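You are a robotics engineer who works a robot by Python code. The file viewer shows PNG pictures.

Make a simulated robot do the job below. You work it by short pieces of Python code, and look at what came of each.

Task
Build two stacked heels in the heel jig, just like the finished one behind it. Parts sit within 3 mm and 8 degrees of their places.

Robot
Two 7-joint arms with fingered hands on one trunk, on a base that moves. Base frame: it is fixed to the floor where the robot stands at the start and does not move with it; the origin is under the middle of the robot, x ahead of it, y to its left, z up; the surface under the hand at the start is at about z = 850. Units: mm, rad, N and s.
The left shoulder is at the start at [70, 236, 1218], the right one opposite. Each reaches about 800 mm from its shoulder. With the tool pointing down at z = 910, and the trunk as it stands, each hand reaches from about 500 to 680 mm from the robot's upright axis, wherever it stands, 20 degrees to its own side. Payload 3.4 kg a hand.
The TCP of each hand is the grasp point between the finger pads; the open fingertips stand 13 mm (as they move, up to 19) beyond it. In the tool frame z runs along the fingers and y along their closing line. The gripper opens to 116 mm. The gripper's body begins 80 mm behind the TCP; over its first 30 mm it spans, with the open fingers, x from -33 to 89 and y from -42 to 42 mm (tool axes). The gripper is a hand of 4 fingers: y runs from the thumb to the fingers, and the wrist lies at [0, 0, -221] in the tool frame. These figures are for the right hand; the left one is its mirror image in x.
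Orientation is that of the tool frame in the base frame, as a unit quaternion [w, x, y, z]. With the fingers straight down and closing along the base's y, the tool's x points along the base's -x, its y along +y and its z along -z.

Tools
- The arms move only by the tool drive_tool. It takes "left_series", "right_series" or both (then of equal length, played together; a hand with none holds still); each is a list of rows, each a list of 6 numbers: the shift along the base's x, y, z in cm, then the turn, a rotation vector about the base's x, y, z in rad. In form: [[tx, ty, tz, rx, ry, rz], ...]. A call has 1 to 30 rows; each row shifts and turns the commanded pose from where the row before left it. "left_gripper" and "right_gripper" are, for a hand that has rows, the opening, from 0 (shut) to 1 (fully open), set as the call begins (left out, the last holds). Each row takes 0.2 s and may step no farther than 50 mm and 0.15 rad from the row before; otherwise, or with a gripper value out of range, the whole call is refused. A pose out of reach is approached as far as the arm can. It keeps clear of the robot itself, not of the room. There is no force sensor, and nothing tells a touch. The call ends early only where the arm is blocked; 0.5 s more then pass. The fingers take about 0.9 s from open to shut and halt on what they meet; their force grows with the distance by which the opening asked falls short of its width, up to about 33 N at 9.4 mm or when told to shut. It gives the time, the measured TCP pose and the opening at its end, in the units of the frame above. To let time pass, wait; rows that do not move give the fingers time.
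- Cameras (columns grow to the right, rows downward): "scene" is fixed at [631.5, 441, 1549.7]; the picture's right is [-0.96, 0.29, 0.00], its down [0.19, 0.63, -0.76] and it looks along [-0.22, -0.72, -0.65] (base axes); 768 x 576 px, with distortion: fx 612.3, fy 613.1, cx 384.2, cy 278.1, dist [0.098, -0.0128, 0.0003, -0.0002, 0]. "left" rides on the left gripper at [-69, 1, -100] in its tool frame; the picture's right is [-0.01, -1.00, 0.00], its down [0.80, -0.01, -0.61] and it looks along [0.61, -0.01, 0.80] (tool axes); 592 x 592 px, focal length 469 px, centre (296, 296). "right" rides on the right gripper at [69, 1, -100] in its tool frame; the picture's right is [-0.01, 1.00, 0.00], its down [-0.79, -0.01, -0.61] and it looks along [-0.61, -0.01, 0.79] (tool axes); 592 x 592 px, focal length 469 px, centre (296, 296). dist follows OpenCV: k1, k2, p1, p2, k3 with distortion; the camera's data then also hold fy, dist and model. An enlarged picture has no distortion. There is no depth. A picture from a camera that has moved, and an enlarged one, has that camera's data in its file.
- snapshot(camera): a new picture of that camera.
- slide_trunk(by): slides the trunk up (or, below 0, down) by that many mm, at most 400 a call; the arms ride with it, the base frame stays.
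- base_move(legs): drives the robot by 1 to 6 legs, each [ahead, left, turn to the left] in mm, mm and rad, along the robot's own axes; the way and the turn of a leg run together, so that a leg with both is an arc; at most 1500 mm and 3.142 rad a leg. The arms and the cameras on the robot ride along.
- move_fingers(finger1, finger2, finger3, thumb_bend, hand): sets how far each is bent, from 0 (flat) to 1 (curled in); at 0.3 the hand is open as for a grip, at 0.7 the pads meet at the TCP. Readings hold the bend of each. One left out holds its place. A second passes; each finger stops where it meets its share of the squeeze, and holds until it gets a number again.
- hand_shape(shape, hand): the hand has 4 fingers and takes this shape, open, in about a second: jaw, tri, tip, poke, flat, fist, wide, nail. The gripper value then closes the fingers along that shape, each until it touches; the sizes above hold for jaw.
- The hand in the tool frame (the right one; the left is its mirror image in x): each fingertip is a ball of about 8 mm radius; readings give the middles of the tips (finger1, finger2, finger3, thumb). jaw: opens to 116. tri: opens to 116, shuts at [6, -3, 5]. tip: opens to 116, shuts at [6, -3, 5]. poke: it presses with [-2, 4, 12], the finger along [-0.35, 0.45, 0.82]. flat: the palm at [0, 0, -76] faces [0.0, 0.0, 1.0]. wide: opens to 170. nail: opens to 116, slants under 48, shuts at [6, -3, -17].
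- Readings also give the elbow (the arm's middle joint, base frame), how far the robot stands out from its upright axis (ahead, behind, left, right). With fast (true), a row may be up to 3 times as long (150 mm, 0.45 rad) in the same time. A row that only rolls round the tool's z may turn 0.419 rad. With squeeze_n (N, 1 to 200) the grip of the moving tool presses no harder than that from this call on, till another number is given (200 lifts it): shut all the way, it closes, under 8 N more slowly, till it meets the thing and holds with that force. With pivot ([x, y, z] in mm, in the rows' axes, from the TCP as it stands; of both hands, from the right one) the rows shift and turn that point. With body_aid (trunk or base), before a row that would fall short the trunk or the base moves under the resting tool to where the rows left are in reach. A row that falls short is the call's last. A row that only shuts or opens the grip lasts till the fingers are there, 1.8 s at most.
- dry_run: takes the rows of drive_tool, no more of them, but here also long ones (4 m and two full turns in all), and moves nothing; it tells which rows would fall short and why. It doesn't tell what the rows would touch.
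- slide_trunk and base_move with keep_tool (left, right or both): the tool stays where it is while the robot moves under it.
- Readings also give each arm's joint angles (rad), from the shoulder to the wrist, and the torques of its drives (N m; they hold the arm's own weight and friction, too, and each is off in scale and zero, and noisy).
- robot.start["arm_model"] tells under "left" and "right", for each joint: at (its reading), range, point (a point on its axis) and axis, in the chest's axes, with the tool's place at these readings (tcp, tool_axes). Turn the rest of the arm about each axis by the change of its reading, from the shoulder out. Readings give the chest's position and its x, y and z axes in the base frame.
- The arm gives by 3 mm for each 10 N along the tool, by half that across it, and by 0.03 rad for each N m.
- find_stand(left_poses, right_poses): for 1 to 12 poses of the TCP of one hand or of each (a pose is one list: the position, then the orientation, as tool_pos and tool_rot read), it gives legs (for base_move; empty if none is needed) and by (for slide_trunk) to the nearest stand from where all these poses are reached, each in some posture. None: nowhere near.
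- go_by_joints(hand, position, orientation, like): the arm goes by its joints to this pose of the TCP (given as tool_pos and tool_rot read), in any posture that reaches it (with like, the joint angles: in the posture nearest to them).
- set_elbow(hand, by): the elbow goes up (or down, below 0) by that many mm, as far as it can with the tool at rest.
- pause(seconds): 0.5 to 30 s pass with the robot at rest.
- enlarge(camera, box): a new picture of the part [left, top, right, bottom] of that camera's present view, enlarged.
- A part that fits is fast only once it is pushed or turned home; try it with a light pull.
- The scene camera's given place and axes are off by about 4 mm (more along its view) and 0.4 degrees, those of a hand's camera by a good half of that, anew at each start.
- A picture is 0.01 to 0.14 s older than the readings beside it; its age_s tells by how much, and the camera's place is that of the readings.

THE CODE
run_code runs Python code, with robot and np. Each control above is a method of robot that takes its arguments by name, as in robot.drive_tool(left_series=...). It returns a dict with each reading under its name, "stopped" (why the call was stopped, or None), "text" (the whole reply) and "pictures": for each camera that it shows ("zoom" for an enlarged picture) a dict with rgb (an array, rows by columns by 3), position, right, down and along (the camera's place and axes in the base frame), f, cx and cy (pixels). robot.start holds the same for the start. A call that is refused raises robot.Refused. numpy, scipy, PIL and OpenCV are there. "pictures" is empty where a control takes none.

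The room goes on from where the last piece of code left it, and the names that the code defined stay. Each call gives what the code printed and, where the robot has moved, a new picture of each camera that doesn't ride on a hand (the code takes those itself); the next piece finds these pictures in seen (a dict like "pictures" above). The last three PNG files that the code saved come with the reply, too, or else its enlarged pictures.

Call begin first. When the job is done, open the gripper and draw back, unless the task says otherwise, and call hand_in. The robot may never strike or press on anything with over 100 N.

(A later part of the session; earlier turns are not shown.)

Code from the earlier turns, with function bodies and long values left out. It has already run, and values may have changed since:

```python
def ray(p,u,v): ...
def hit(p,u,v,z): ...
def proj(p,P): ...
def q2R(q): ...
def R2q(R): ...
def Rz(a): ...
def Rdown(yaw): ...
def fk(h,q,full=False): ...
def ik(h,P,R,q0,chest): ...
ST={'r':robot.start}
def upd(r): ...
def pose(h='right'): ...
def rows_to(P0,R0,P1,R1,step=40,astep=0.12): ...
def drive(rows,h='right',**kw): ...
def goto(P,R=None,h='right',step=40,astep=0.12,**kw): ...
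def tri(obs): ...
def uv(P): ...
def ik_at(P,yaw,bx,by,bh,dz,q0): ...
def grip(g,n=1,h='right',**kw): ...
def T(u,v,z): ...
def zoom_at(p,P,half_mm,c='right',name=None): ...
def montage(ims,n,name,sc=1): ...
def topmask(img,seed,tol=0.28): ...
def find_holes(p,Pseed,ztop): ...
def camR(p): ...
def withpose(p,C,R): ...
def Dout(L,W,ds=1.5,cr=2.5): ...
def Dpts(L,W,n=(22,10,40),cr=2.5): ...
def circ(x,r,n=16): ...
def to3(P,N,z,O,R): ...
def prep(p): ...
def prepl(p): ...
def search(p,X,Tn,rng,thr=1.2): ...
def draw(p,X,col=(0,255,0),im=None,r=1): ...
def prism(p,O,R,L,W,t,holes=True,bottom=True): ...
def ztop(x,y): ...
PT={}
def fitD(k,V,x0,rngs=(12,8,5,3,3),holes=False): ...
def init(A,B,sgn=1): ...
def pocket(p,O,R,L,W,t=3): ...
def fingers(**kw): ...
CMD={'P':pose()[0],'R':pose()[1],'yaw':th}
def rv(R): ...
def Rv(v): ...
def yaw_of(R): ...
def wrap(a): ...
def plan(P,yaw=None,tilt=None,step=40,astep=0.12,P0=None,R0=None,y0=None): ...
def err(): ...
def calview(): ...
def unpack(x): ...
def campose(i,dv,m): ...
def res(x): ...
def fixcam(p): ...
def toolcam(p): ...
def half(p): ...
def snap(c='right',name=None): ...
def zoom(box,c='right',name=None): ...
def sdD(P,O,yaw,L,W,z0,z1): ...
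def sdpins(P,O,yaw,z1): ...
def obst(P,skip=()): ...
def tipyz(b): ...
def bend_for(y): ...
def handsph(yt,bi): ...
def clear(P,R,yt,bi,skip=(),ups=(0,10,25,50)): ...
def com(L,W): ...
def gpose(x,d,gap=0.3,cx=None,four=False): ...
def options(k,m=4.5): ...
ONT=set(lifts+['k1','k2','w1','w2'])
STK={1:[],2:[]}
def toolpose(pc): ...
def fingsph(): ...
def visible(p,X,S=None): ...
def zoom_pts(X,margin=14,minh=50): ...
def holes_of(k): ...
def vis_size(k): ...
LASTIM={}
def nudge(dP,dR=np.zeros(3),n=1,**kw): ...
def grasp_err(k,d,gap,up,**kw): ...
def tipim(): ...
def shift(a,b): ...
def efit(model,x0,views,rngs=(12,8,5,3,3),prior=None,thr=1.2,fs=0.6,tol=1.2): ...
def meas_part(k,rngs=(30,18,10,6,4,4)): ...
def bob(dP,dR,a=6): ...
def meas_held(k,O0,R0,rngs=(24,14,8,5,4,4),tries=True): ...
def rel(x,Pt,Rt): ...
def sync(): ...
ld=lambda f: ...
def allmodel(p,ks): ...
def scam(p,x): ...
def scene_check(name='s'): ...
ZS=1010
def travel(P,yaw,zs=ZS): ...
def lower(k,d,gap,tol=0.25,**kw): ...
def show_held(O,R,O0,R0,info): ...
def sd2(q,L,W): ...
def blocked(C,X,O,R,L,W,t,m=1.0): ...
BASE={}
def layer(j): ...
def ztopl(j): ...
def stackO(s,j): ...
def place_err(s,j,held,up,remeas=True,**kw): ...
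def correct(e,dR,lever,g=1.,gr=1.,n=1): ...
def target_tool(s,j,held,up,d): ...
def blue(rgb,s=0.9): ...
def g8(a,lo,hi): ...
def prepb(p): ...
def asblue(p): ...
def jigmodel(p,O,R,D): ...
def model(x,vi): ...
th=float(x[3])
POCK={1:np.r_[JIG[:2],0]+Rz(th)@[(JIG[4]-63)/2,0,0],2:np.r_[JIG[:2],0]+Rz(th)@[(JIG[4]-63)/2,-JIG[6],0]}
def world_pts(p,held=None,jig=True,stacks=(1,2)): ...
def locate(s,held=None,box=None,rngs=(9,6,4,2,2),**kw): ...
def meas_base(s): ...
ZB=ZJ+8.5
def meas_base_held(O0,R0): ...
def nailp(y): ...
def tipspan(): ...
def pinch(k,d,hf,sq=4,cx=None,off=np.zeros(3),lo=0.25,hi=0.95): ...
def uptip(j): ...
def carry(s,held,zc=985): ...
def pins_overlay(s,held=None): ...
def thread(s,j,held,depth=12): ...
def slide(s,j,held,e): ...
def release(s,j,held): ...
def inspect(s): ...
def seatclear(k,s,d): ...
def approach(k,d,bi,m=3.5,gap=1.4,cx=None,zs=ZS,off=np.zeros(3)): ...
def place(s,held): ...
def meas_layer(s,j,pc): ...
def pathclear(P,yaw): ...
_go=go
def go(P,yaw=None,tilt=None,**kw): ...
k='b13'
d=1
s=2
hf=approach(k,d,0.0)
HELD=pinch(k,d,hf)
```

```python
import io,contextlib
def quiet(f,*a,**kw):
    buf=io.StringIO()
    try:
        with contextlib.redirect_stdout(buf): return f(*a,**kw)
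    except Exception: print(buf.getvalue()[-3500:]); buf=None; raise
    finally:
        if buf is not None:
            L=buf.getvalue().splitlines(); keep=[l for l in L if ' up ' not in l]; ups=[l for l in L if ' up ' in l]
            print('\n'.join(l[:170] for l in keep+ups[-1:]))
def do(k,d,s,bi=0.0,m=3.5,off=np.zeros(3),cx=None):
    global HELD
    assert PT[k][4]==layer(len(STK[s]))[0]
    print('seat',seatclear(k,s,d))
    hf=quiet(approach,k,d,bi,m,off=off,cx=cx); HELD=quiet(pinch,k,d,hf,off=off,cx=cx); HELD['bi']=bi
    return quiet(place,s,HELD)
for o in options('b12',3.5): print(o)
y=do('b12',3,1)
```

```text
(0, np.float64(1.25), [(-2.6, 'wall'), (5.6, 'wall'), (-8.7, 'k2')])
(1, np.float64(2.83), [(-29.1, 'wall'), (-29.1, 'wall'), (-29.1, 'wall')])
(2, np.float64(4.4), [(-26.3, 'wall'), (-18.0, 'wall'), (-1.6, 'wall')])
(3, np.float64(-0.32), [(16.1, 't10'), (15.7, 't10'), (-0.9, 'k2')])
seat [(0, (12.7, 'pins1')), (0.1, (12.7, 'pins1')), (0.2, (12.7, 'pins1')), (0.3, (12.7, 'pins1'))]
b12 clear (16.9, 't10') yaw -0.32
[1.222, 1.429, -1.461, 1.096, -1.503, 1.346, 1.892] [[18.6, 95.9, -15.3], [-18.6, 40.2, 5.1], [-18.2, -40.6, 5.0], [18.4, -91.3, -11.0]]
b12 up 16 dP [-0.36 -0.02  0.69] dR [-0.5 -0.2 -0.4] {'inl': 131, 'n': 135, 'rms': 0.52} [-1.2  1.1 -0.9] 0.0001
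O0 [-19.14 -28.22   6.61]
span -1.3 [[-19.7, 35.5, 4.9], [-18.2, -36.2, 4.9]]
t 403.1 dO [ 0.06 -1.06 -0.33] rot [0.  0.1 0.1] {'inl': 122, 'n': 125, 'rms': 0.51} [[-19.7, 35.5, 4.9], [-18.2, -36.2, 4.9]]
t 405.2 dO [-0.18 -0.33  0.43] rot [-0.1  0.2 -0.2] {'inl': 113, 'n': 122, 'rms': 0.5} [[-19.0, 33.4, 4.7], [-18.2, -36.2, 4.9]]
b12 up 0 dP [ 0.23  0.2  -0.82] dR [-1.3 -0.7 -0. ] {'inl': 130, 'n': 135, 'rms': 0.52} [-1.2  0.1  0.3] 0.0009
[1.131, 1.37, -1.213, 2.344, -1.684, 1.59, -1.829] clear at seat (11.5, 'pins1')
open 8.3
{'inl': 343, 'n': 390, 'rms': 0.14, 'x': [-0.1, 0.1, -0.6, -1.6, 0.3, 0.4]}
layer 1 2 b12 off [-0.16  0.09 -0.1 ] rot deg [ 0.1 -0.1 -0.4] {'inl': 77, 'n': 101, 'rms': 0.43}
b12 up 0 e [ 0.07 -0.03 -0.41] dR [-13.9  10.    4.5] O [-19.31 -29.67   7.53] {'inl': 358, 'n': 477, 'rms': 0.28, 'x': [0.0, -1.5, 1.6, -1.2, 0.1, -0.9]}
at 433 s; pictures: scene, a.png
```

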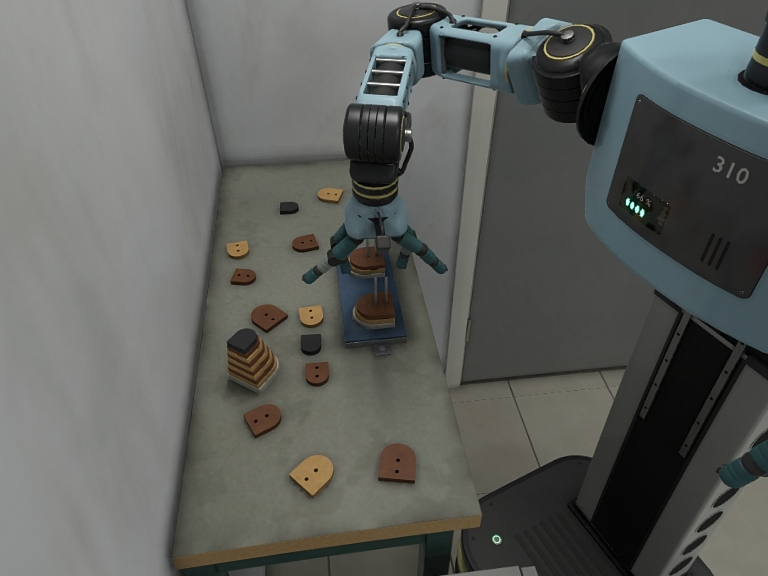

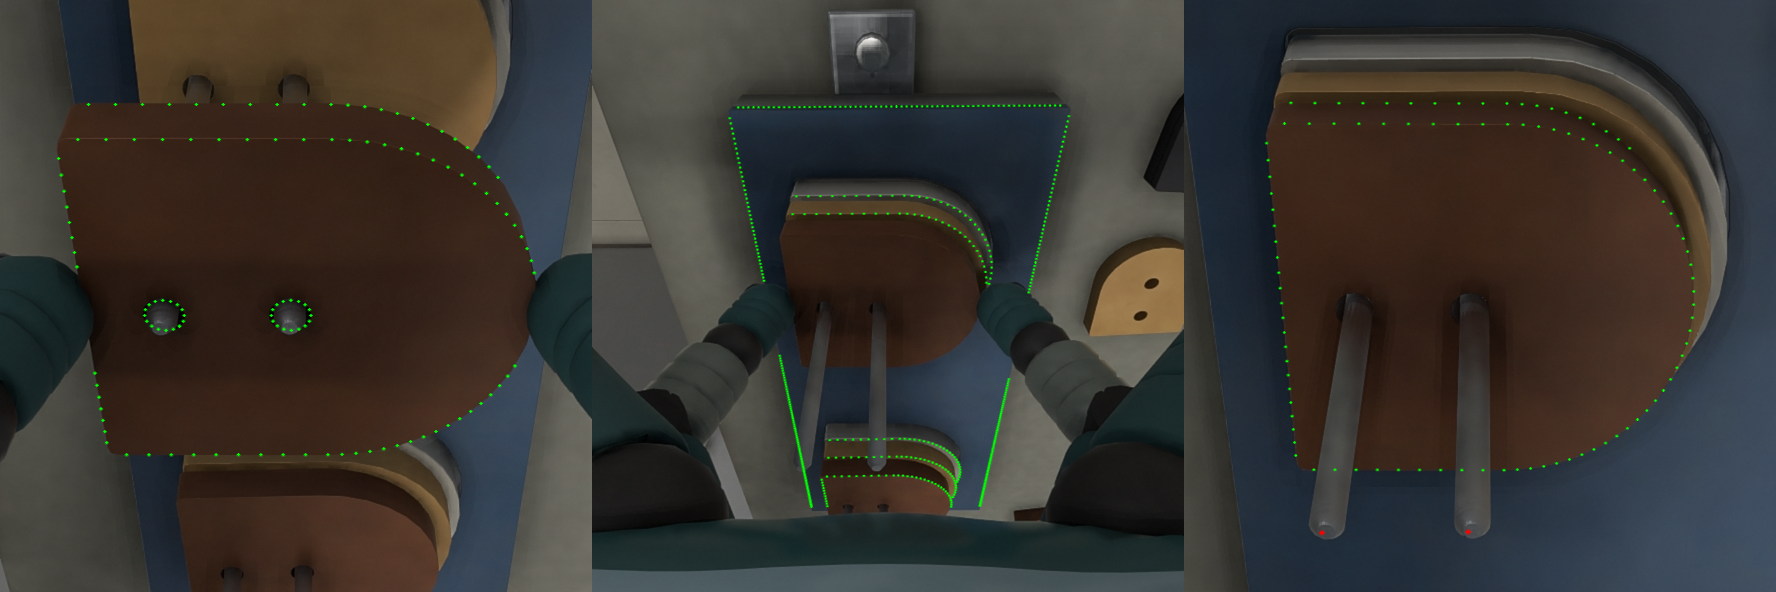

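```python
BASE[1][:2]+=T(0.3,0,0)[:2]
def do(k,d,s,bi=0.0,m=3.5,off=np.zeros(3),cx=None):
    global HELD
    assert PT[k][4]==layer(len(STK[s]))[0]
    sc_=dict(seatclear(k,s,d)); print('seat',sc_); assert sc_[bi][0]>5
    hf=quiet(approach,k,d,bi,m,off=off,cx=cx); HELD=quiet(pinch,k,d,hf,off=off,cx=cx); HELD['bi']=bi
    return quiet(place,s,HELD)
for kk in('t14','t16'):
    for o in options(kk,3.5): print(kk,o)
y=do('t14',3,1)
```

```text
t14 (0, np.float64(3.25), [(3.5, 'jig'), (2.6, 't15'), (0.4, 't15')])
t14 (1, np.float64(4.82), [(13.4, 'b11'), (16.8, 'b11'), (31.7, 'b11')])
t14 (2, np.float64(0.11), [(8.3, 't16'), (2.6, 't16'), (-7.7, 't16')])
t14 (3, np.float64(1.68), [(38.8, 'k2'), (37.8, 't16'), (23.2, 't16')])
t16 (0, np.float64(-0.15), [(12.1, 't14'), (8.6, 't14'), (12.1, 't14')])
t16 (1, np.float64(1.42), [(5.1, 't15'), (5.1, 't15'), (5.1, 't15')])
t16 (2, np.float64(2.99), [(10.6, 't14'), (4.5, 't14'), (3.3, 't14')])
t16 (3, np.float64(4.56), [(5.1, 't15'), (5.1, 't15'), (-1.4, 't15')])
seat {0: (13.0, 'pins1'), 0.1: (13.0, 'pins1'), 0.2: (13.0, 'pins1'), 0.3: (13.0, 'pins1')}
t14 clear (39.2, 'k2') yaw 1.68
[1.107, 2.122, -1.604, 1.983, -1.513, 1.077, 0.077] [[18.6, 95.9, -15.3], [-19.1, 38.4, 4.3], [-19.0, -38.7, 5.2], [18.4, -91.3, -11.0]]
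t14 up 16 dP [ 0.14  0.56 -0.86] dR [ 5.8 -2.3 -4.4] {'inl': 129, 'n': 135, 'rms': 0.58} [ 0.2  0.2 -0.3] -0.0018
O0 [-18.48 -27.04   6.34]
span -0.3 [[-18.8, 31.9, 4.7], [-19.4, -37.8, 5.3]]
t 449.2 dO [ 0.21 -2.56  0.25] rot [-0.3  0.  -0.1] {'inl': 119, 'n': 127, 'rms': 0.57} [[-18.8, 31.9, 4.7], [-19.4, -37.8, 5.3]]
t 451.4 dO [-0.07 -1.4   0.48] rot [-0.2 -0.2 -0. ] {'inl': 120, 'n': 128, 'rms': 0.62} [[-19.4, 30.2, 4.8], [-19.6, -38.8, 5.4]]
t14 up 0 dP [-0.1  -0.41 -0.65] dR [ 5.3 -3.  -5. ] {'inl': 128, 'n': 135, 'rms': 0.54} [-1.7  0.3  0.2] -0.0009
[1.096, 1.382, -1.164, 2.339, -1.672, 1.58, -1.85] clear at seat (8.5, 'pins1')
t14 up 56.5 e [ -0.93   0.09 -12.56] dR [ 0.8 -6.1 14.6] O [-18.1  -31.04   7.04] {'inl': 383, 'n': 497, 'rms': 0.27, 'x': [1.9, 0.6, 0.1, -4.8, 8.8, 0.2]}
t14 up 56.0 e [ 0.21  0.13 -3.57] dR [1.6 0.1 5. ] O [-18.1  -31.04   7.03] {'inl': 384, 'n': 510, 'rms': 0.24, 'x': [-0.1, 0.3, -1.0, -5.3, 1.7, -1.6]}
t14 up 56.0 e [ 0.2  -0.18 -1.05] dR [ 1.6 -1.1  5.4] O [-18.09 -31.04   7.03] {'inl': 396, 'n': 524, 'rms': 0.24, 'x': [0.3, -0.5, 0.3, -2.6, 0.7, -1.6]}
t14 up 0 e [  0.75  -0.01 -54.3 ] dR [ 2.1 -0.5  5. ] O [-18.11 -31.04   7.04] {'inl': 400, 'n': 525, 'rms': 0.24, 'x': [0.4, -0.2, 0.1, -4.5, 1.6, 0.1]}
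t14 up 0 e [  0.72  -0.09 -51.62] dR [-4.5  3.8  5.6] O [-18.09 -30.92   7.11] {'inl': 397, 'n': 527, 'rms': 0.3, 'x': [0.3, 0.2, 0.6, -2.9, 1.0, -1.2]}
t14 up 0 e [  0.69  -0.14 -49.41] dR [-64.9  12.6   5.5] O [-17.98 -30.92   7.  ] {'inl': 409, 'n': 544, 'rms': 0.23, 'x': [0.5, 0.6, 0.2, -4.3, 1.3, -0.1]}
HELD PART PUSHED -0.03764793440373193 0.06680181996214578

Traceback (most recent call last):
  File "code66", line 11, in <module>
    y=do('t14',3,1)
  File "code66", line 8, in do
    return quiet(place,s,HELD)
  File "code65", line 6, in quiet
    with contextlib.redirect_stdout(buf): return f(*a,**kw)
                                                 ~^^^^^^^^^
  File "code63", line 8, in place
    montage([i0,i1,LASTIM['held']],3,'a'); raise RuntimeError('not seated')
                                           ^^^^^^^^^^^^^^^^^^^^^^^^^^^^^^^^
RuntimeError: not seated
at 464 s; pictures: scene, a.png
```

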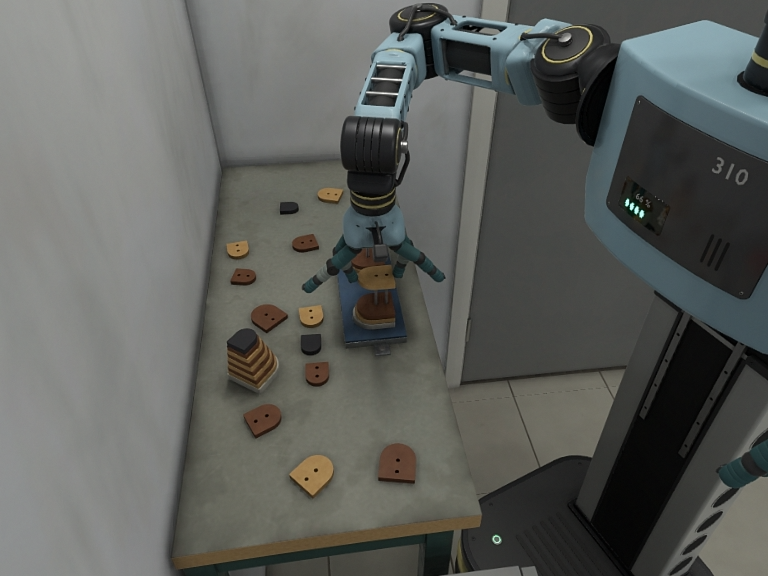

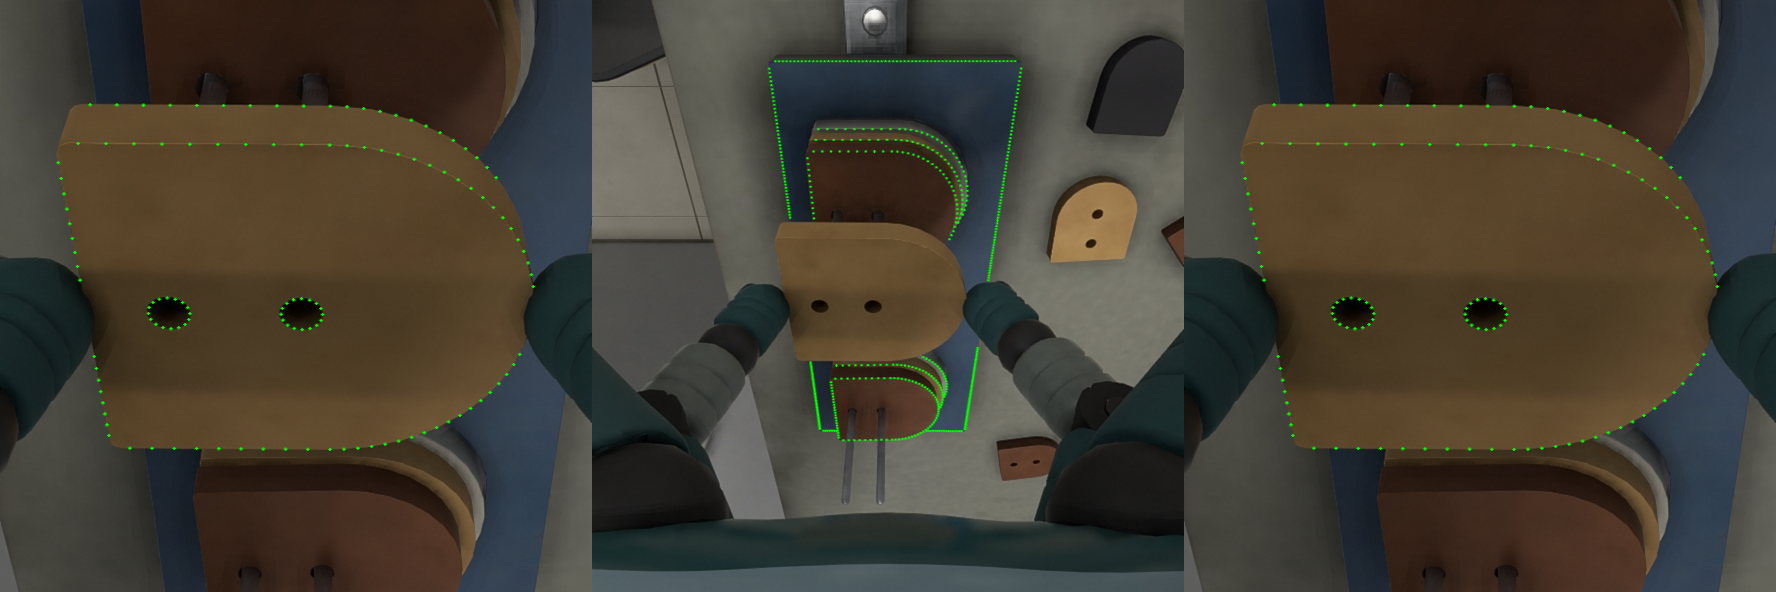

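```python
s=1;j=3
e,dR,lv=place_err(s,j,HELD,0)
for i in range(4):
    nudge(np.r_[e[:2]*.5,-2.0]); e,dR,lv=place_err(s,j,HELD,0)
    if abs(dR[0])>0.15: break
montage([LASTIM['loc'],LASTIM['held']],2,'a')
```

```text
t14 up 0 e [  0.73  -0.12 -49.35] dR [-64.2  13.4   6.1] O [-18.   -30.93   7.06] {'inl': 405, 'n': 544, 'rms': 0.24, 'x': [0.5, 0.6, 0.2, -4.5, 1.1, -0.1]}
t14 up 0 e [ -0.09   0.   -47.68] dR [-85.1  13.7   6. ] O [-17.89 -31.02   7.02] {'inl': 410, 'n': 547, 'rms': 0.28, 'x': [0.9, 0.1, 0.7, -2.9, 1.2, -0.3]}
t14 up 0 e [  0.35  -0.03 -45.71] dR [-18.2   2.5   6.7] O [-18.04 -31.01   7.11] {'inl': 412, 'n': 542, 'rms': 0.25, 'x': [0.9, -0.0, -0.9, -4.0, 0.9, -1.5]}
t14 up 0 e [  0.35  -0.6  -44.25] dR [-11.8   8.1   6.3] O [-18.05 -31.08   7.36] {'inl': 408, 'n': 540, 'rms': 0.26, 'x': [1.4, 0.8, 0.3, -2.0, 0.8, -0.8]}
t14 up 0 e [  0.59  -0.12 -41.48] dR [-11.9   9.9   6. ] O [-18.08 -31.03   7.49] {'inl': 405, 'n': 542, 'rms': 0.25, 'x': [1.1, -0.1, 0.5, -3.0, 0.8, -0.7]}
at 467 s; pictures: scene, a.png
```

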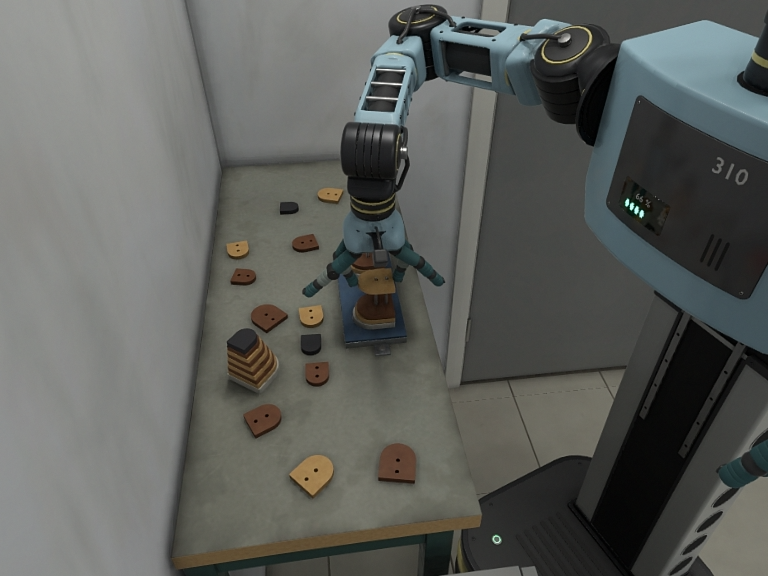

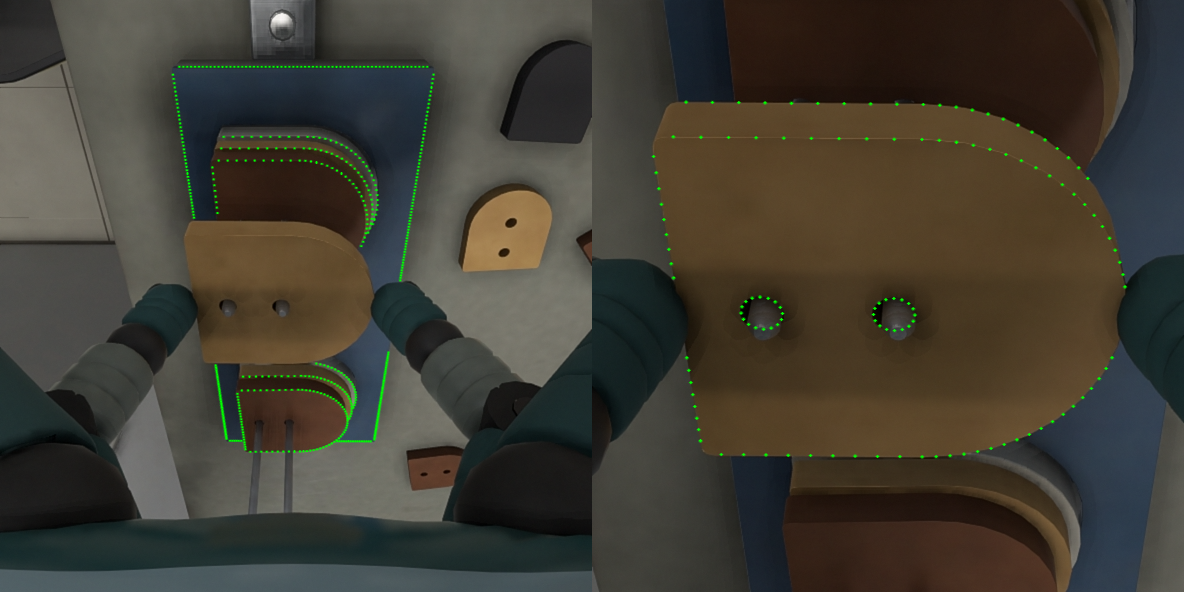

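```python
def release(s,j,held):
    L,W,t=PT[held['k']][4:7]; P,N=Dpts(L,W); X=to3(P,N,0,held['O'],held['R'])[0]; yp,ym=X[:,1].max(),-X[:,1].min()
    for i in range(3):
        fingers(finger2=bend_for(yp+12.5),finger3=bend_for(ym+12.5)); f=ST['r']['right_fingertips']
        if f[1][1]>yp+10.3 and -f[2][1]>ym+10.3: break
    print('open',round(f[1][1]-yp-8,1),round(-f[2][1]-ym-8,1))
    STK[s].append(held['k']); top=ZB+70+13+16
    sync(); nudge(np.array([0,0,10.]),n=2); nudge(np.array([0,0,max(top-CMD['P'][2],20)]),n=max(2,int((top-CMD['P'][2])/16)))
def thread(s,j,held,depth=12):
    ut=uptip(j)
    e,dR,lv=place_err(s,j,held,ut+2.5)
    correct(e+[0,0,4],dR,lv,gr=.7,n=2)
    for i in range(12):
        e,dR,lv=place_err(s,j,held,ut+2.0)
        if np.hypot(*e[:2])<0.6 and abs(dR[2])<0.015 and e[2]>-1.6: break
        nudge(np.r_[e[:2]*.65,e[2]*.7 if e[2]<-.5 else 0],np.r_[0,0,dR[2]*.6 if abs(dR[2])>.008 else 0])
    else: raise RuntimeError('no convergence')
    Oref,Rref=held['O'].copy(),held['R'].copy(); c=np.array([18,0,0.])
    goal=max(ut-depth,0.4); stall=0
    for i in range(16):
        h=ut+2-e[2] if i==0 else -e[2]
        if h<goal+0.9: break
        nudge(np.r_[e[:2]*.5,-min(2.5 if h>ut-4 else 4,h-goal+.3)])
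        e,dR,lv=place_err(s,j,held,0)
        dz=((held['O']+held['R']@c)-(Oref+Rref@c))[2]; tl=np.linalg.norm(rv(held['R']@Rref.T)[:2])
        stall=stall+1 if h+e[2]<0.3 else 0
        if dz<-1.2 or tl>0.13 or stall>=3: print('HELD PART PUSHED',dz,tl,stall); return False,e
    return True,e
def finish(s,j,held,e):
    ok,e=slide(s,j,held,e); i1=LASTIM['loc']
    if not ok: montage([i1,LASTIM['held']],2,'a'); raise RuntimeError('not seated')
    release(s,j,held); y,im=inspect(s); montage([i1,im],2,'a')
quiet(finish,s,j,HELD,e)
```

```text
open 4.2 5.7
{'inl': 353, 'n': 390, 'rms': 0.14, 'x': [-0.5, -0.4, -0.8, -1.1, 0.5, -1.7]}
layer 1 3 t14 off [-0.27 -0.26 -0.01] rot deg [ 0.1  0.1 -0.4] {'inl': 89, 'n': 101, 'rms': 0.34}
t14 up 0 e [-0.03 -0.05 -0.65] dR [-22.9  11.7   9.1] O [-17.81 -31.07   7.42] {'inl': 373, 'n': 540, 'rms': 0.27, 'x': [0.1, 0.3, -0.6, -1.5, 0.9, -1.2]}
at 475 s; pictures: scene, a.png
```

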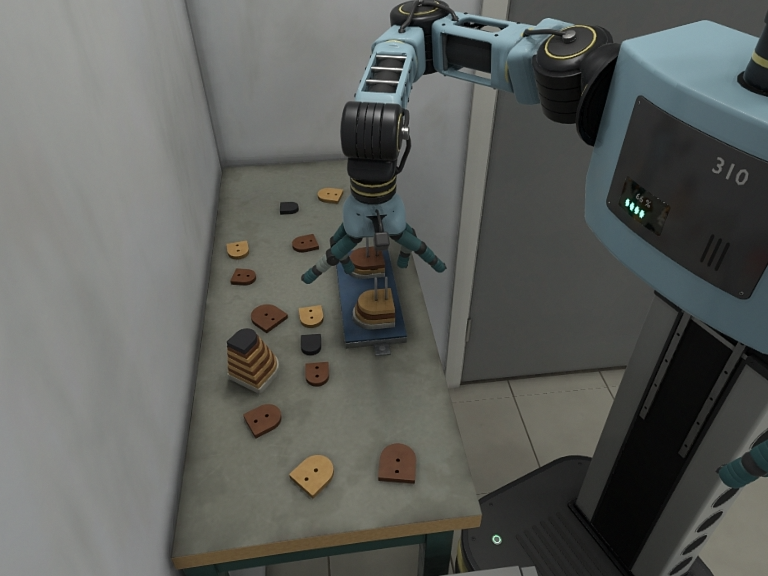

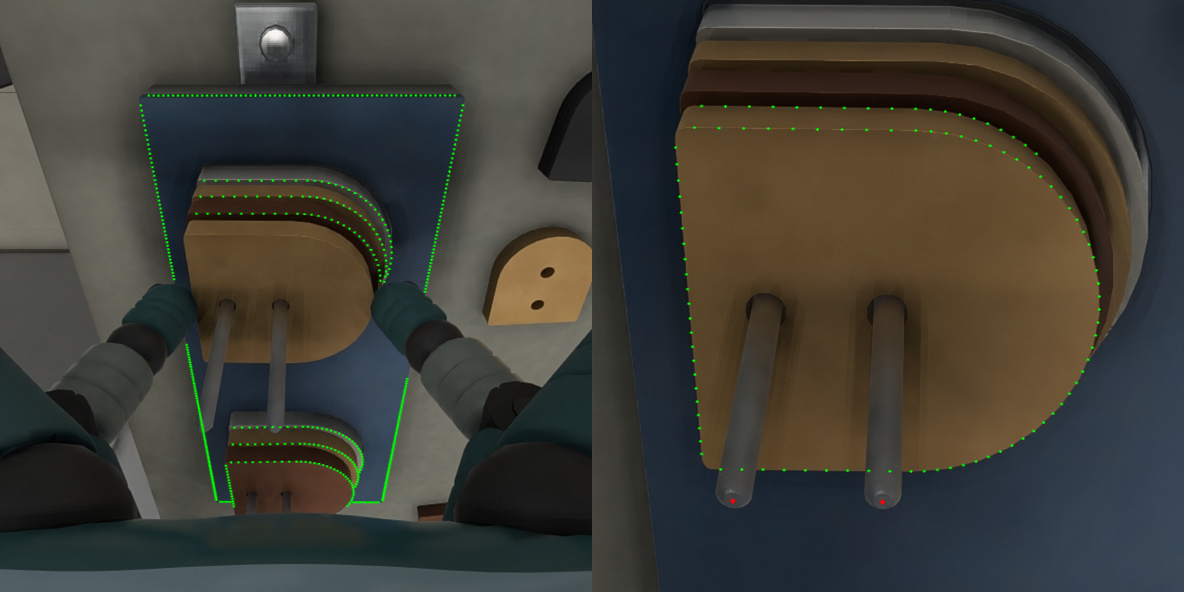

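```python
y=do('t16',0,2)
```

```text
seat {0: (15.8, 'stk1'), 0.1: (15.3, 'stk1'), 0.2: (18.7, 'stk1'), 0.3: (25.7, 'stk1')}
t16 clear (51.2, 't15') yaw -0.15
[1.114, 2.21, -1.7, 1.836, -1.41, 1.026, 1.639] [[18.6, 95.9, -15.3], [-19.0, 36.4, 4.9], [-18.5, -38.0, 4.4], [18.4, -91.3, -11.0]]
t16 up 16 dP [ 0.73  0.41 -2.66] dR [ 2.8 -5.1 -2.1] {'inl': 132, 'n': 136, 'rms': 0.58} [-1.5  0.5 -1.3] 0.0003
O0 [ 6.12 -0.45  6.53]
span -1.4 [[-19.5, 29.9, 3.3], [-18.9, -33.7, 5.2]]
t 495.9 dO [-0.19 -1.47 -0.23] rot [-0.6 -0.   0. ] {'inl': 122, 'n': 128, 'rms': 0.55} [[-19.5, 29.9, 3.3], [-18.9, -33.7, 5.2]]
t 497.9 dO [0.02 0.03 0.09] rot [-0.2  0.7 -0. ] {'inl': 122, 'n': 126, 'rms': 0.55} [[-19.5, 29.9, 3.3], [-18.9, -33.7, 5.2]]
t16 up 0 dP [-0.59 -0.33 -0.56] dR [ 4.4 -3.9 -1.9] {'inl': 128, 'n': 136, 'rms': 0.55} [-0.5  1.5  0.1] 0.0004
[0.97, 1.981, -1.175, 2.426, -1.564, 1.297, 2.396] clear at seat (15.1, 'stk1')
t16 up 56.5 e [ -2.37   0.81 -10.24] dR [ -8.9 -15.4   5.8] O [ 5.8  -1.9   6.63] {'inl': 311, 'n': 409, 'rms': 0.28, 'x': [0.1, -0.4, 1.1, 0.0, 3.3, -0.9]}
t16 up 56.0 e [-0.74 -0.3  -4.47] dR [ 3.1 -5.1 -2.8] O [ 5.81 -1.91  6.59] {'inl': 311, 'n': 411, 'rms': 0.25, 'x': [-0.6, -0.1, 1.6, 0.7, 1.6, -0.5]}
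t16 up 56.0 e [ 0.36 -0.43 -2.01] dR [ 2.9 -4.9 -4. ] O [ 5.82 -1.93  6.58] {'inl': 312, 'n': 407, 'rms': 0.26, 'x': [0.7, -0.6, 2.4, 0.1, 1.3, -0.8]}
t16 up 56.0 e [-0.31  0.52 -0.49] dR [ 2.9 -4.7 -4.5] O [ 5.82 -1.93  6.58] {'inl': 309, 'n': 405, 'rms': 0.26, 'x': [0.3, 0.3, 1.3, 0.8, 1.4, -0.9]}
t16 up 56.0 e [-0.5   0.66 -0.13] dR [ 2.5 -5.4 -3.9] O [ 5.83 -1.93  6.55] {'inl': 305, 'n': 403, 'rms': 0.26, 'x': [0.4, 0.2, 1.3, 1.0, 1.1, -1.2]}
t16 up 56.0 e [-0.41  0.49  0.05] dR [ 3.2 -5.  -4.2] O [ 5.82 -1.94  6.57] {'inl': 292, 'n': 403, 'rms': 0.27, 'x': [0.3, 0.3, 1.3, 0.8, 1.4, -1.2]}
t16 up 56.0 e [ 0.36 -0.93 -0.18] dR [ 3.4 -6.2 -3. ] O [ 5.84 -1.93  6.54] {'inl': 297, 'n': 406, 'rms': 0.25, 'x': [0.6, -0.9, 1.0, -0.0, 0.7, -1.4]}
t16 up 56.0 e [-0.15 -0.34  0.24] dR [ 3.1 -4.9 -4.4] O [ 5.81 -1.95  6.59] {'inl': 292, 'n': 405, 'rms': 0.25, 'x': [0.6, -0.2, 0.8, 0.2, 1.7, -0.3]}
t16 up 0 e [ -0.08  -0.49 -53.41] dR [ 2.6 -4.5 -3.9] O [ 5.83 -1.94  6.56] {'inl': 291, 'n': 396, 'rms': 0.26, 'x': [0.4, 0.4, 2.3, 0.4, 1.1, -0.6]}
t16 up 0 e [  1.07  -0.11 -50.6 ] dR [ 2.1 -1.3 -2.4] O [ 5.77 -1.84  6.64] {'inl': 273, 'n': 384, 'rms': 0.27, 'x': [0.9, 0.2, 0.9, -0.4, 1.7, 0.3]}
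t16 up 0 e [  0.28   0.33 -45.02] dR [-150.8   13.9   18.1] O [ 6.2  -3.29 10.29] {'inl': 291, 'n': 379, 'rms': 0.29, 'x': [0.2, 0.2, 0.2, 0.5, 2.2, -0.3]}
HELD PART PUSHED 3.7735952557278445 0.15408118716249836 0

Traceback (most recent call last):
  File "code69", line 2, in <module>
    y=do('t16',0,2)
  File "code66", line 8, in do
    return quiet(place,s,HELD)
  File "code65", line 6, in quiet
    with contextlib.redirect_stdout(buf): return f(*a,**kw)
                                                 ~^^^^^^^^^
  File "code63", line 8, in place
    montage([i0,i1,LASTIM['held']],3,'a'); raise RuntimeError('not seated')
                                           ^^^^^^^^^^^^^^^^^^^^^^^^^^^^^^^^
RuntimeError: not seated
at 510 s; pictures: scene, a.png
```

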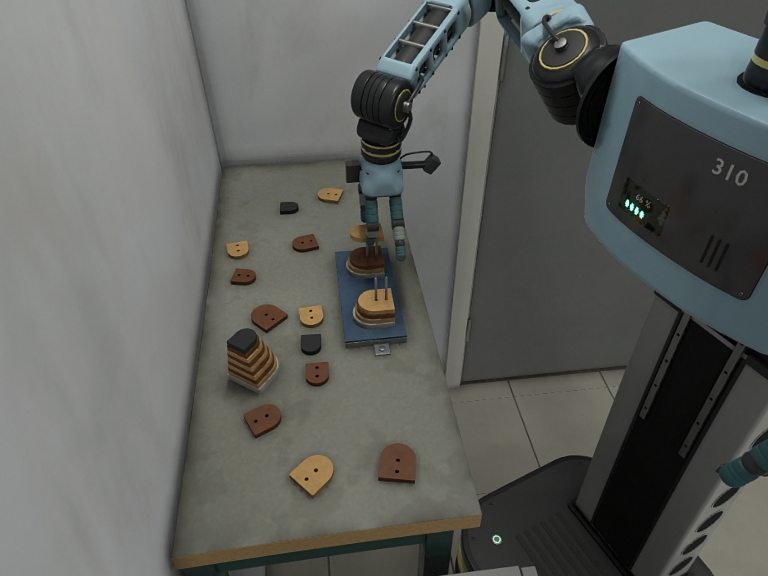

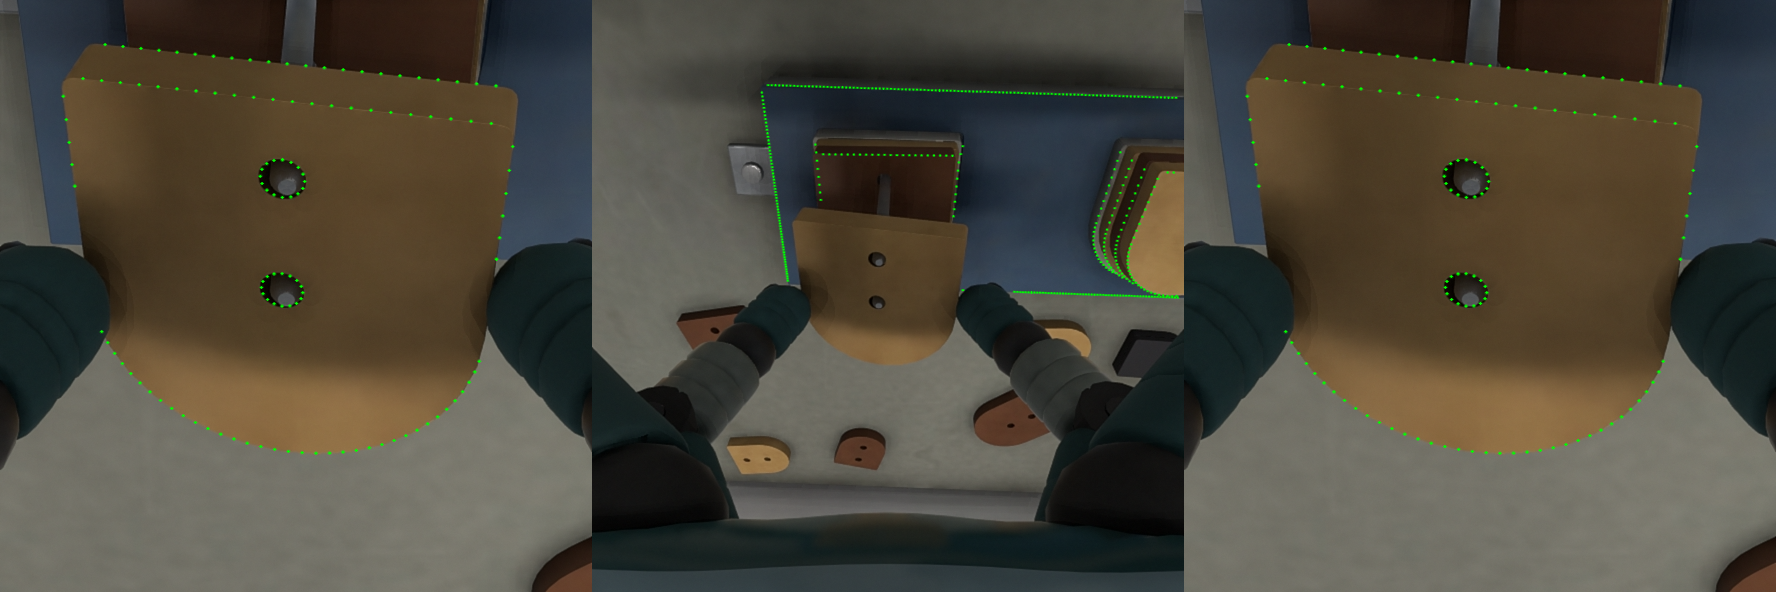

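```python
s=2;j=3
release(s,j,HELD); y,im=inspect(s)
z=zoom_at(snap('scene'),np.r_[POCK[2][:2],900]+T(25,60,0),95,'scene','b')
montage([LASTIM['loc'],im],2,'a')
```

```text
open 4.0 4.3
{'inl': 291, 'n': 329, 'rms': 0.17, 'x': [-0.9, 0.4, 0.5, 0.7, -0.1, -0.7]}
layer 2 3 t16 off [ 0.21 -1.27  0.47] rot deg [-0.   0.1 -2. ] {'inl': 95, 'n': 104, 'rms': 0.26}
at 513 s; pictures: scene, b.png, a.png
```

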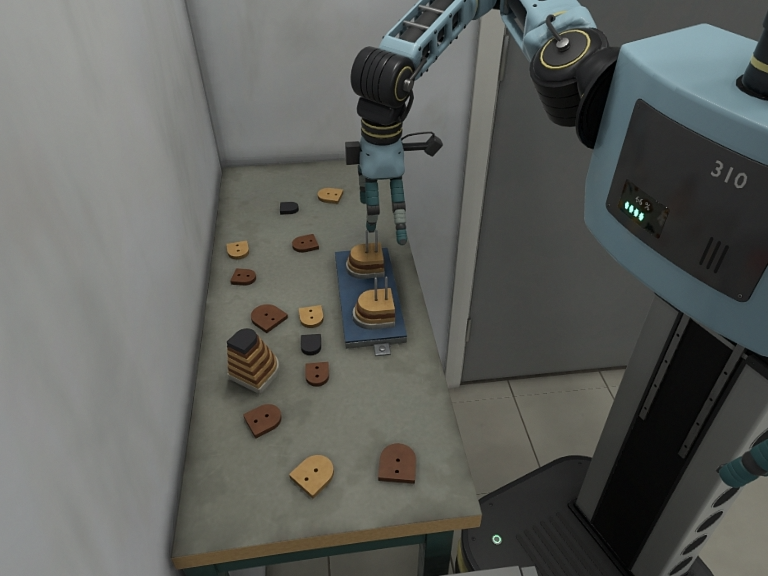

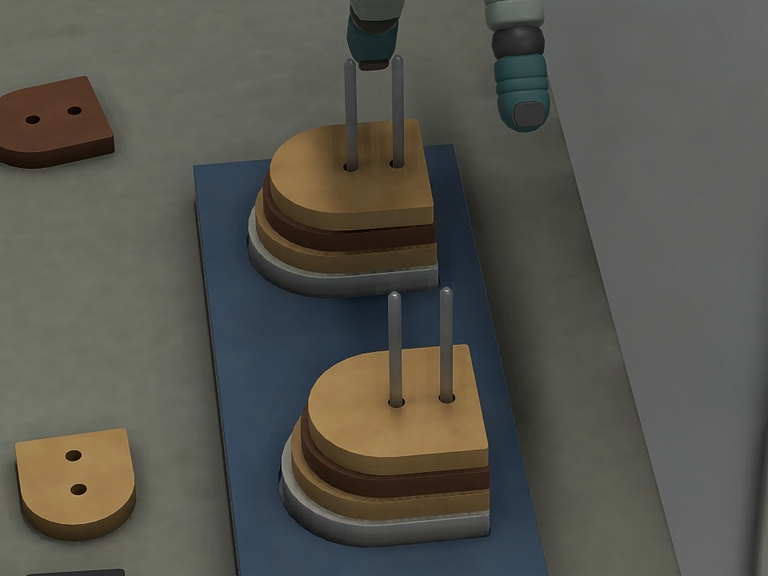

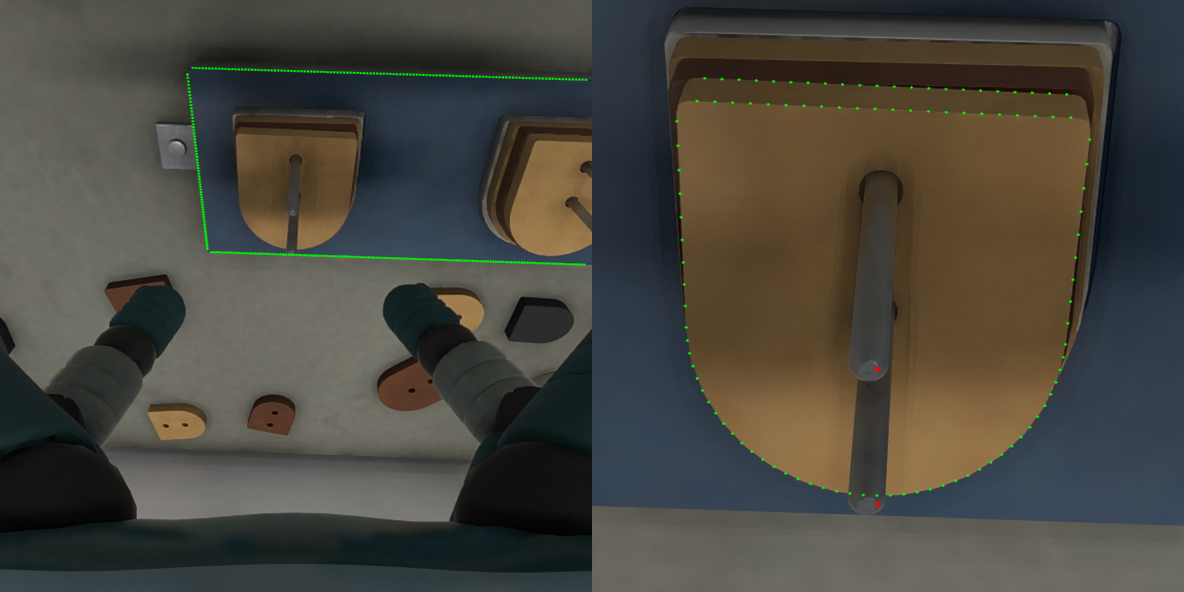

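```python
def pinpts(C,b,ztop_,nz=14):
    Xs=[];Ts=[];Vs=[]; R=Rz(b[2]); A=[np.r_[b[:2],ZB]+R@[px,0,0] for px in(10,26)]
    for i,a in enumerate(A):
        d=(a-C)[:2]; D=np.linalg.norm(d); d=np.r_[d/D,0]; n=np.array([-d[1],d[0],0]); zz=np.linspace(min(ztop_+3,63),65,nz)
        for sg in(1,-1):
            Xs.append(a+sg*2*n+np.c_[0*zz,0*zz,zz]); Ts.append(np.tile([0,0,1.],(nz,1)))
        an=np.linspace(-1.35,1.35,16)
        E=np.cos(an)[:,None]*d+np.sin(an)[:,None]*n
        # rounded end, seen as the outline of a ball
        c=a+[0,0,PZ]; w=(c-C)/np.linalg.norm(c-C); e1=np.cross(w,n); e1*=np.sign(e1@d)
        Xs.append(c+PR*(np.cos(an)[:,None]*e1+np.sin(an)[:,None]*n)); Ts.append(-np.sin(an)[:,None]*e1+np.cos(an)[:,None]*n)
    X=np.vstack(Xs);Tn=np.vstack(Ts); m=len(X)//2; v=np.ones(len(X),bool)
    for i in(0,1):
        o=A[1-i]; sl=slice(i*m,(i+1)*m); d=X[sl]-C; t=((o-C)[:2]@d[:,:2].T)/(d[:,:2]**2).sum(1); Q=C+t[:,None]*d
        v[sl]&=~((np.linalg.norm(Q[:,:2]-o[:2],axis=1)<2.5)&(Q[:,2]<ZB+72)&(Q[:,2]>ZB+ztop_-2))
    return X,Tn,v
PZ,PR=67.0,2.0
def meas_pins(s,pc=None,apply=True):
    if pc is None: pc,li=locate(s,None,stacks=())
    zt=8*(len(STK[s])-1); X,_,_=pinpts(pc['position'],BASE[s],max(zt,30)); a=proj(pc,X); lo=a.min(0)-14; hi=a.max(0)+14; h=max((hi-lo).max()/2,50); c=np.clip((lo+hi)/2,h,592-h)
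    p=withpose(zoom([c[0]-h,c[1]-h,c[0]+h,c[1]+h]),pc['position'],camR(pc)); b0=BASE[s].copy(); v0=pinpts(p['position'],b0,max(zt,30))[2]
    def mk(y): yw=b0[2]+y[2]; return np.r_[b0[:2]+(Rz(b0[2])@[18,0,0])[:2]+y[:2]-(Rz(yw)@[18,0,0])[:2],yw]
    def model(y,vi): X,Tn,v=pinpts(p['position'],mk(y),max(zt,30)); return p,X,Tn,v0
    best=None
    for o in [(0,0),(.8,0),(-.8,0),(0,.8),(0,-.8)]:
        y,info=efit(model,np.r_[o,0.],1,rngs=(9,7,5,4),tol=2,fs=1,prior=lambda y:np.r_[y[2]/0.03])
        if best is None or info['inl']>best[1]['inl']: best=(y,info)
    y,info=best; _,X,_,v=model(y,0); LASTIM['pins']=draw(p,X[v],r=1)
    b=mk(y); print('pins',s,'shift',(np.r_[y[:2],0]@Rz(th))[:2].round(2),'yaw',np.degrees(y[2]).round(2),info,'-> in pocket',((np.r_[b[:2],0]-POCK[s])@Rz(th))[:2].round(2),np.degrees(b[2]-th).round(2))
    if apply and info['inl']>0.55*info['n']: BASE[s]=b
meas_pins(2,apply=False); i1=LASTIM['pins']
sync(); go(CMD['P']+[0,0,15]); go(np.r_[POCK[2][:2],985]+T(25,-25,0),th+1.57)
meas_pins(2,apply=False); i2=LASTIM['pins']
meas_pins(1,apply=False); i3=LASTIM['pins']
montage([i1,i2,i3],3,'a')
```

```text
pins 2 shift [ 0.71 -1.09] yaw -1.04 {'inl': 60, 'n': 63, 'rms': 0.45} -> in pocket [ 0.43 -0.98] 0.22
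pins 2 shift [ 0.1  -0.69] yaw -1.0 {'inl': 83, 'n': 88, 'rms': 0.63} -> in pocket [-0.18 -0.59] 0.26
pins 1 shift [-0.12  0.91] yaw 0.27 {'inl': 81, 'n': 88, 'rms': 0.58} -> in pocket [-0.63 -0.03] 0.29
at 518 s; pictures: scene, a.png
```

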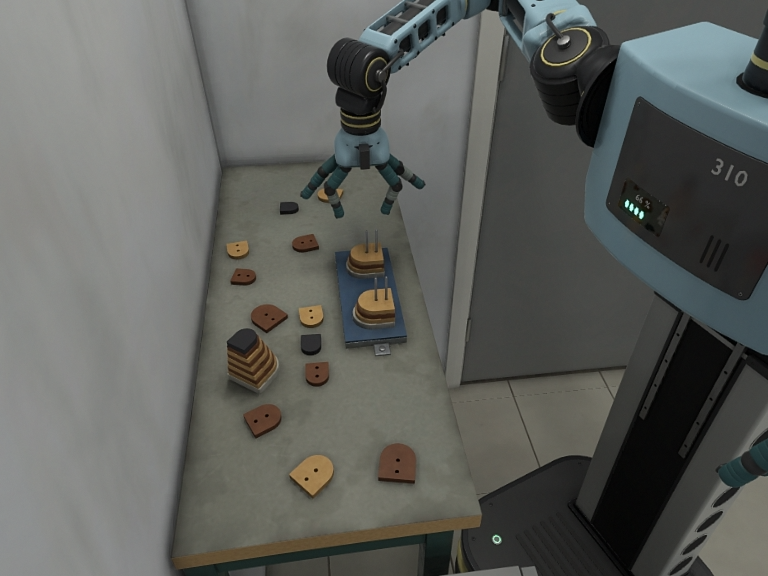

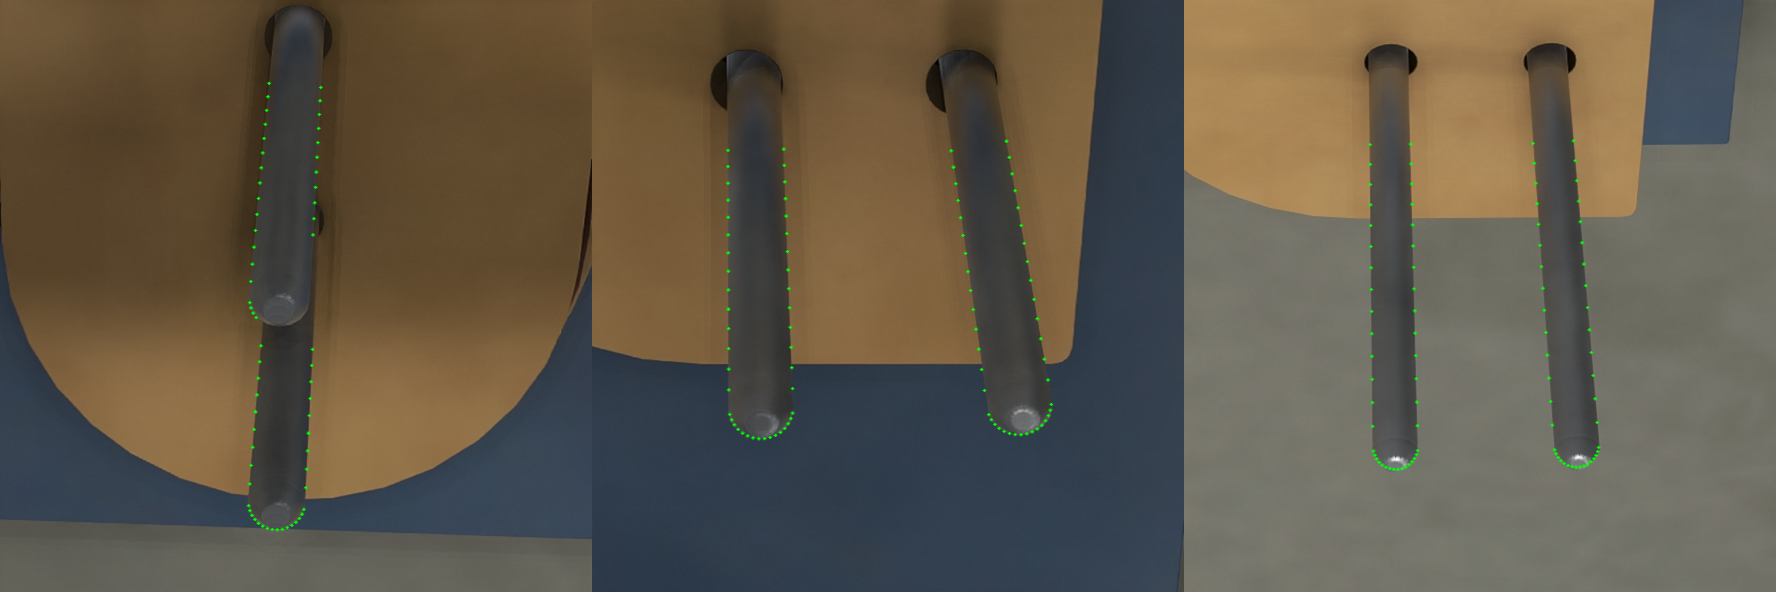

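```python
PZ=67.7
meas_pins(2); meas_pins(1,apply=False)
def inspect(s):
    j=len(STK[s])-1
    pc,li=locate(s,None,stacks=())
    if j<9: meas_pins(s,pc)
    y,info=meas_layer(s,j,pc); return y,LASTIM['layer']
for kk in('b7','b3'):
    for o in options(kk,3.5): print(kk,o)
for s in(1,2):
    for d in range(4): print(s,d,seatclear('b3',s,d))
scene_check()
```

```text
pins 2 shift [ 0.13 -1.16] yaw -1.07 {'inl': 84, 'n': 88, 'rms': 0.62} -> in pocket [-0.15 -1.04] 0.19
pins 1 shift [-0.07 -0.03] yaw 0.03 {'inl': 86, 'n': 88, 'rms': 0.55} -> in pocket [-0.59 -0.9 ] 0.05
b7 (0, np.float64(5.45), [(1.2, 'sample'), (-0.6, 'sample'), (-3.7, 't6')])
b7 (1, np.float64(0.73), [(8.3, 'b9'), (2.6, 'b9'), (-7.7, 't6')])
b7 (2, np.float64(2.3), [(3.6, 'wall'), (10.1, 'wall'), (19.2, 't6')])
b7 (3, np.float64(3.88), [(6.1, 'wall'), (7.8, 'sample'), (6.4, 'sample')])
b3 (0, np.float64(4.49), [(8.3, 't2'), (2.9, 't2'), (8.5, 't2')])
b3 (1, np.float64(-0.22), [(70.6, 't2'), (70.6, 't2'), (70.6, 't2')])
b3 (2, np.float64(1.35), [(31.5, 't2'), (31.1, 't2'), (34.4, 't2')])
b3 (3, np.float64(2.92), [(58.8, 't2'), (55.7, 't2'), (44.9, 't2')])
1 0 [(0, (21.8, 'stk2')), (0.1, (19.4, 'stk2')), (0.2, (20.6, 'stk2')), (0.3, (24.8, 'pins1'))]
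1 1 [(0, (13.0, 'pins1')), (0.1, (13.0, 'pins1')), (0.2, (13.0, 'pins1')), (0.3, (13.0, 'pins1'))]
1 2 [(0, (22.7, 'stk2')), (0.1, (22.5, 'stk2')), (0.2, (24.8, 'pins1')), (0.3, (24.8, 'pins1'))]
1 3 [(0, (13.0, 'pins1')), (0.1, (13.0, 'pins1')), (0.2, (13.0, 'pins1')), (0.3, (13.0, 'pins1'))]
2 0 [(0, (22.0, 'stk1')), (0.1, (20.3, 'stk1')), (0.2, (21.9, 'stk1')), (0.3, (24.7, 'pins2'))]
2 1 [(0, (12.7, 'pins2')), (0.1, (12.7, 'pins2')), (0.2, (12.7, 'pins2')), (0.3, (12.7, 'pins2'))]
2 2 [(0, (23.3, 'stk1')), (0.1, (23.5, 'stk1')), (0.2, (24.7, 'pins2')), (0.3, (24.7, 'pins2'))]
2 3 [(0, (12.7, 'pins2')), (0.1, (12.7, 'pins2')), (0.2, (12.7, 'pins2')), (0.3, (12.7, 'pins2'))]
at 518 s; pictures: s.png
```

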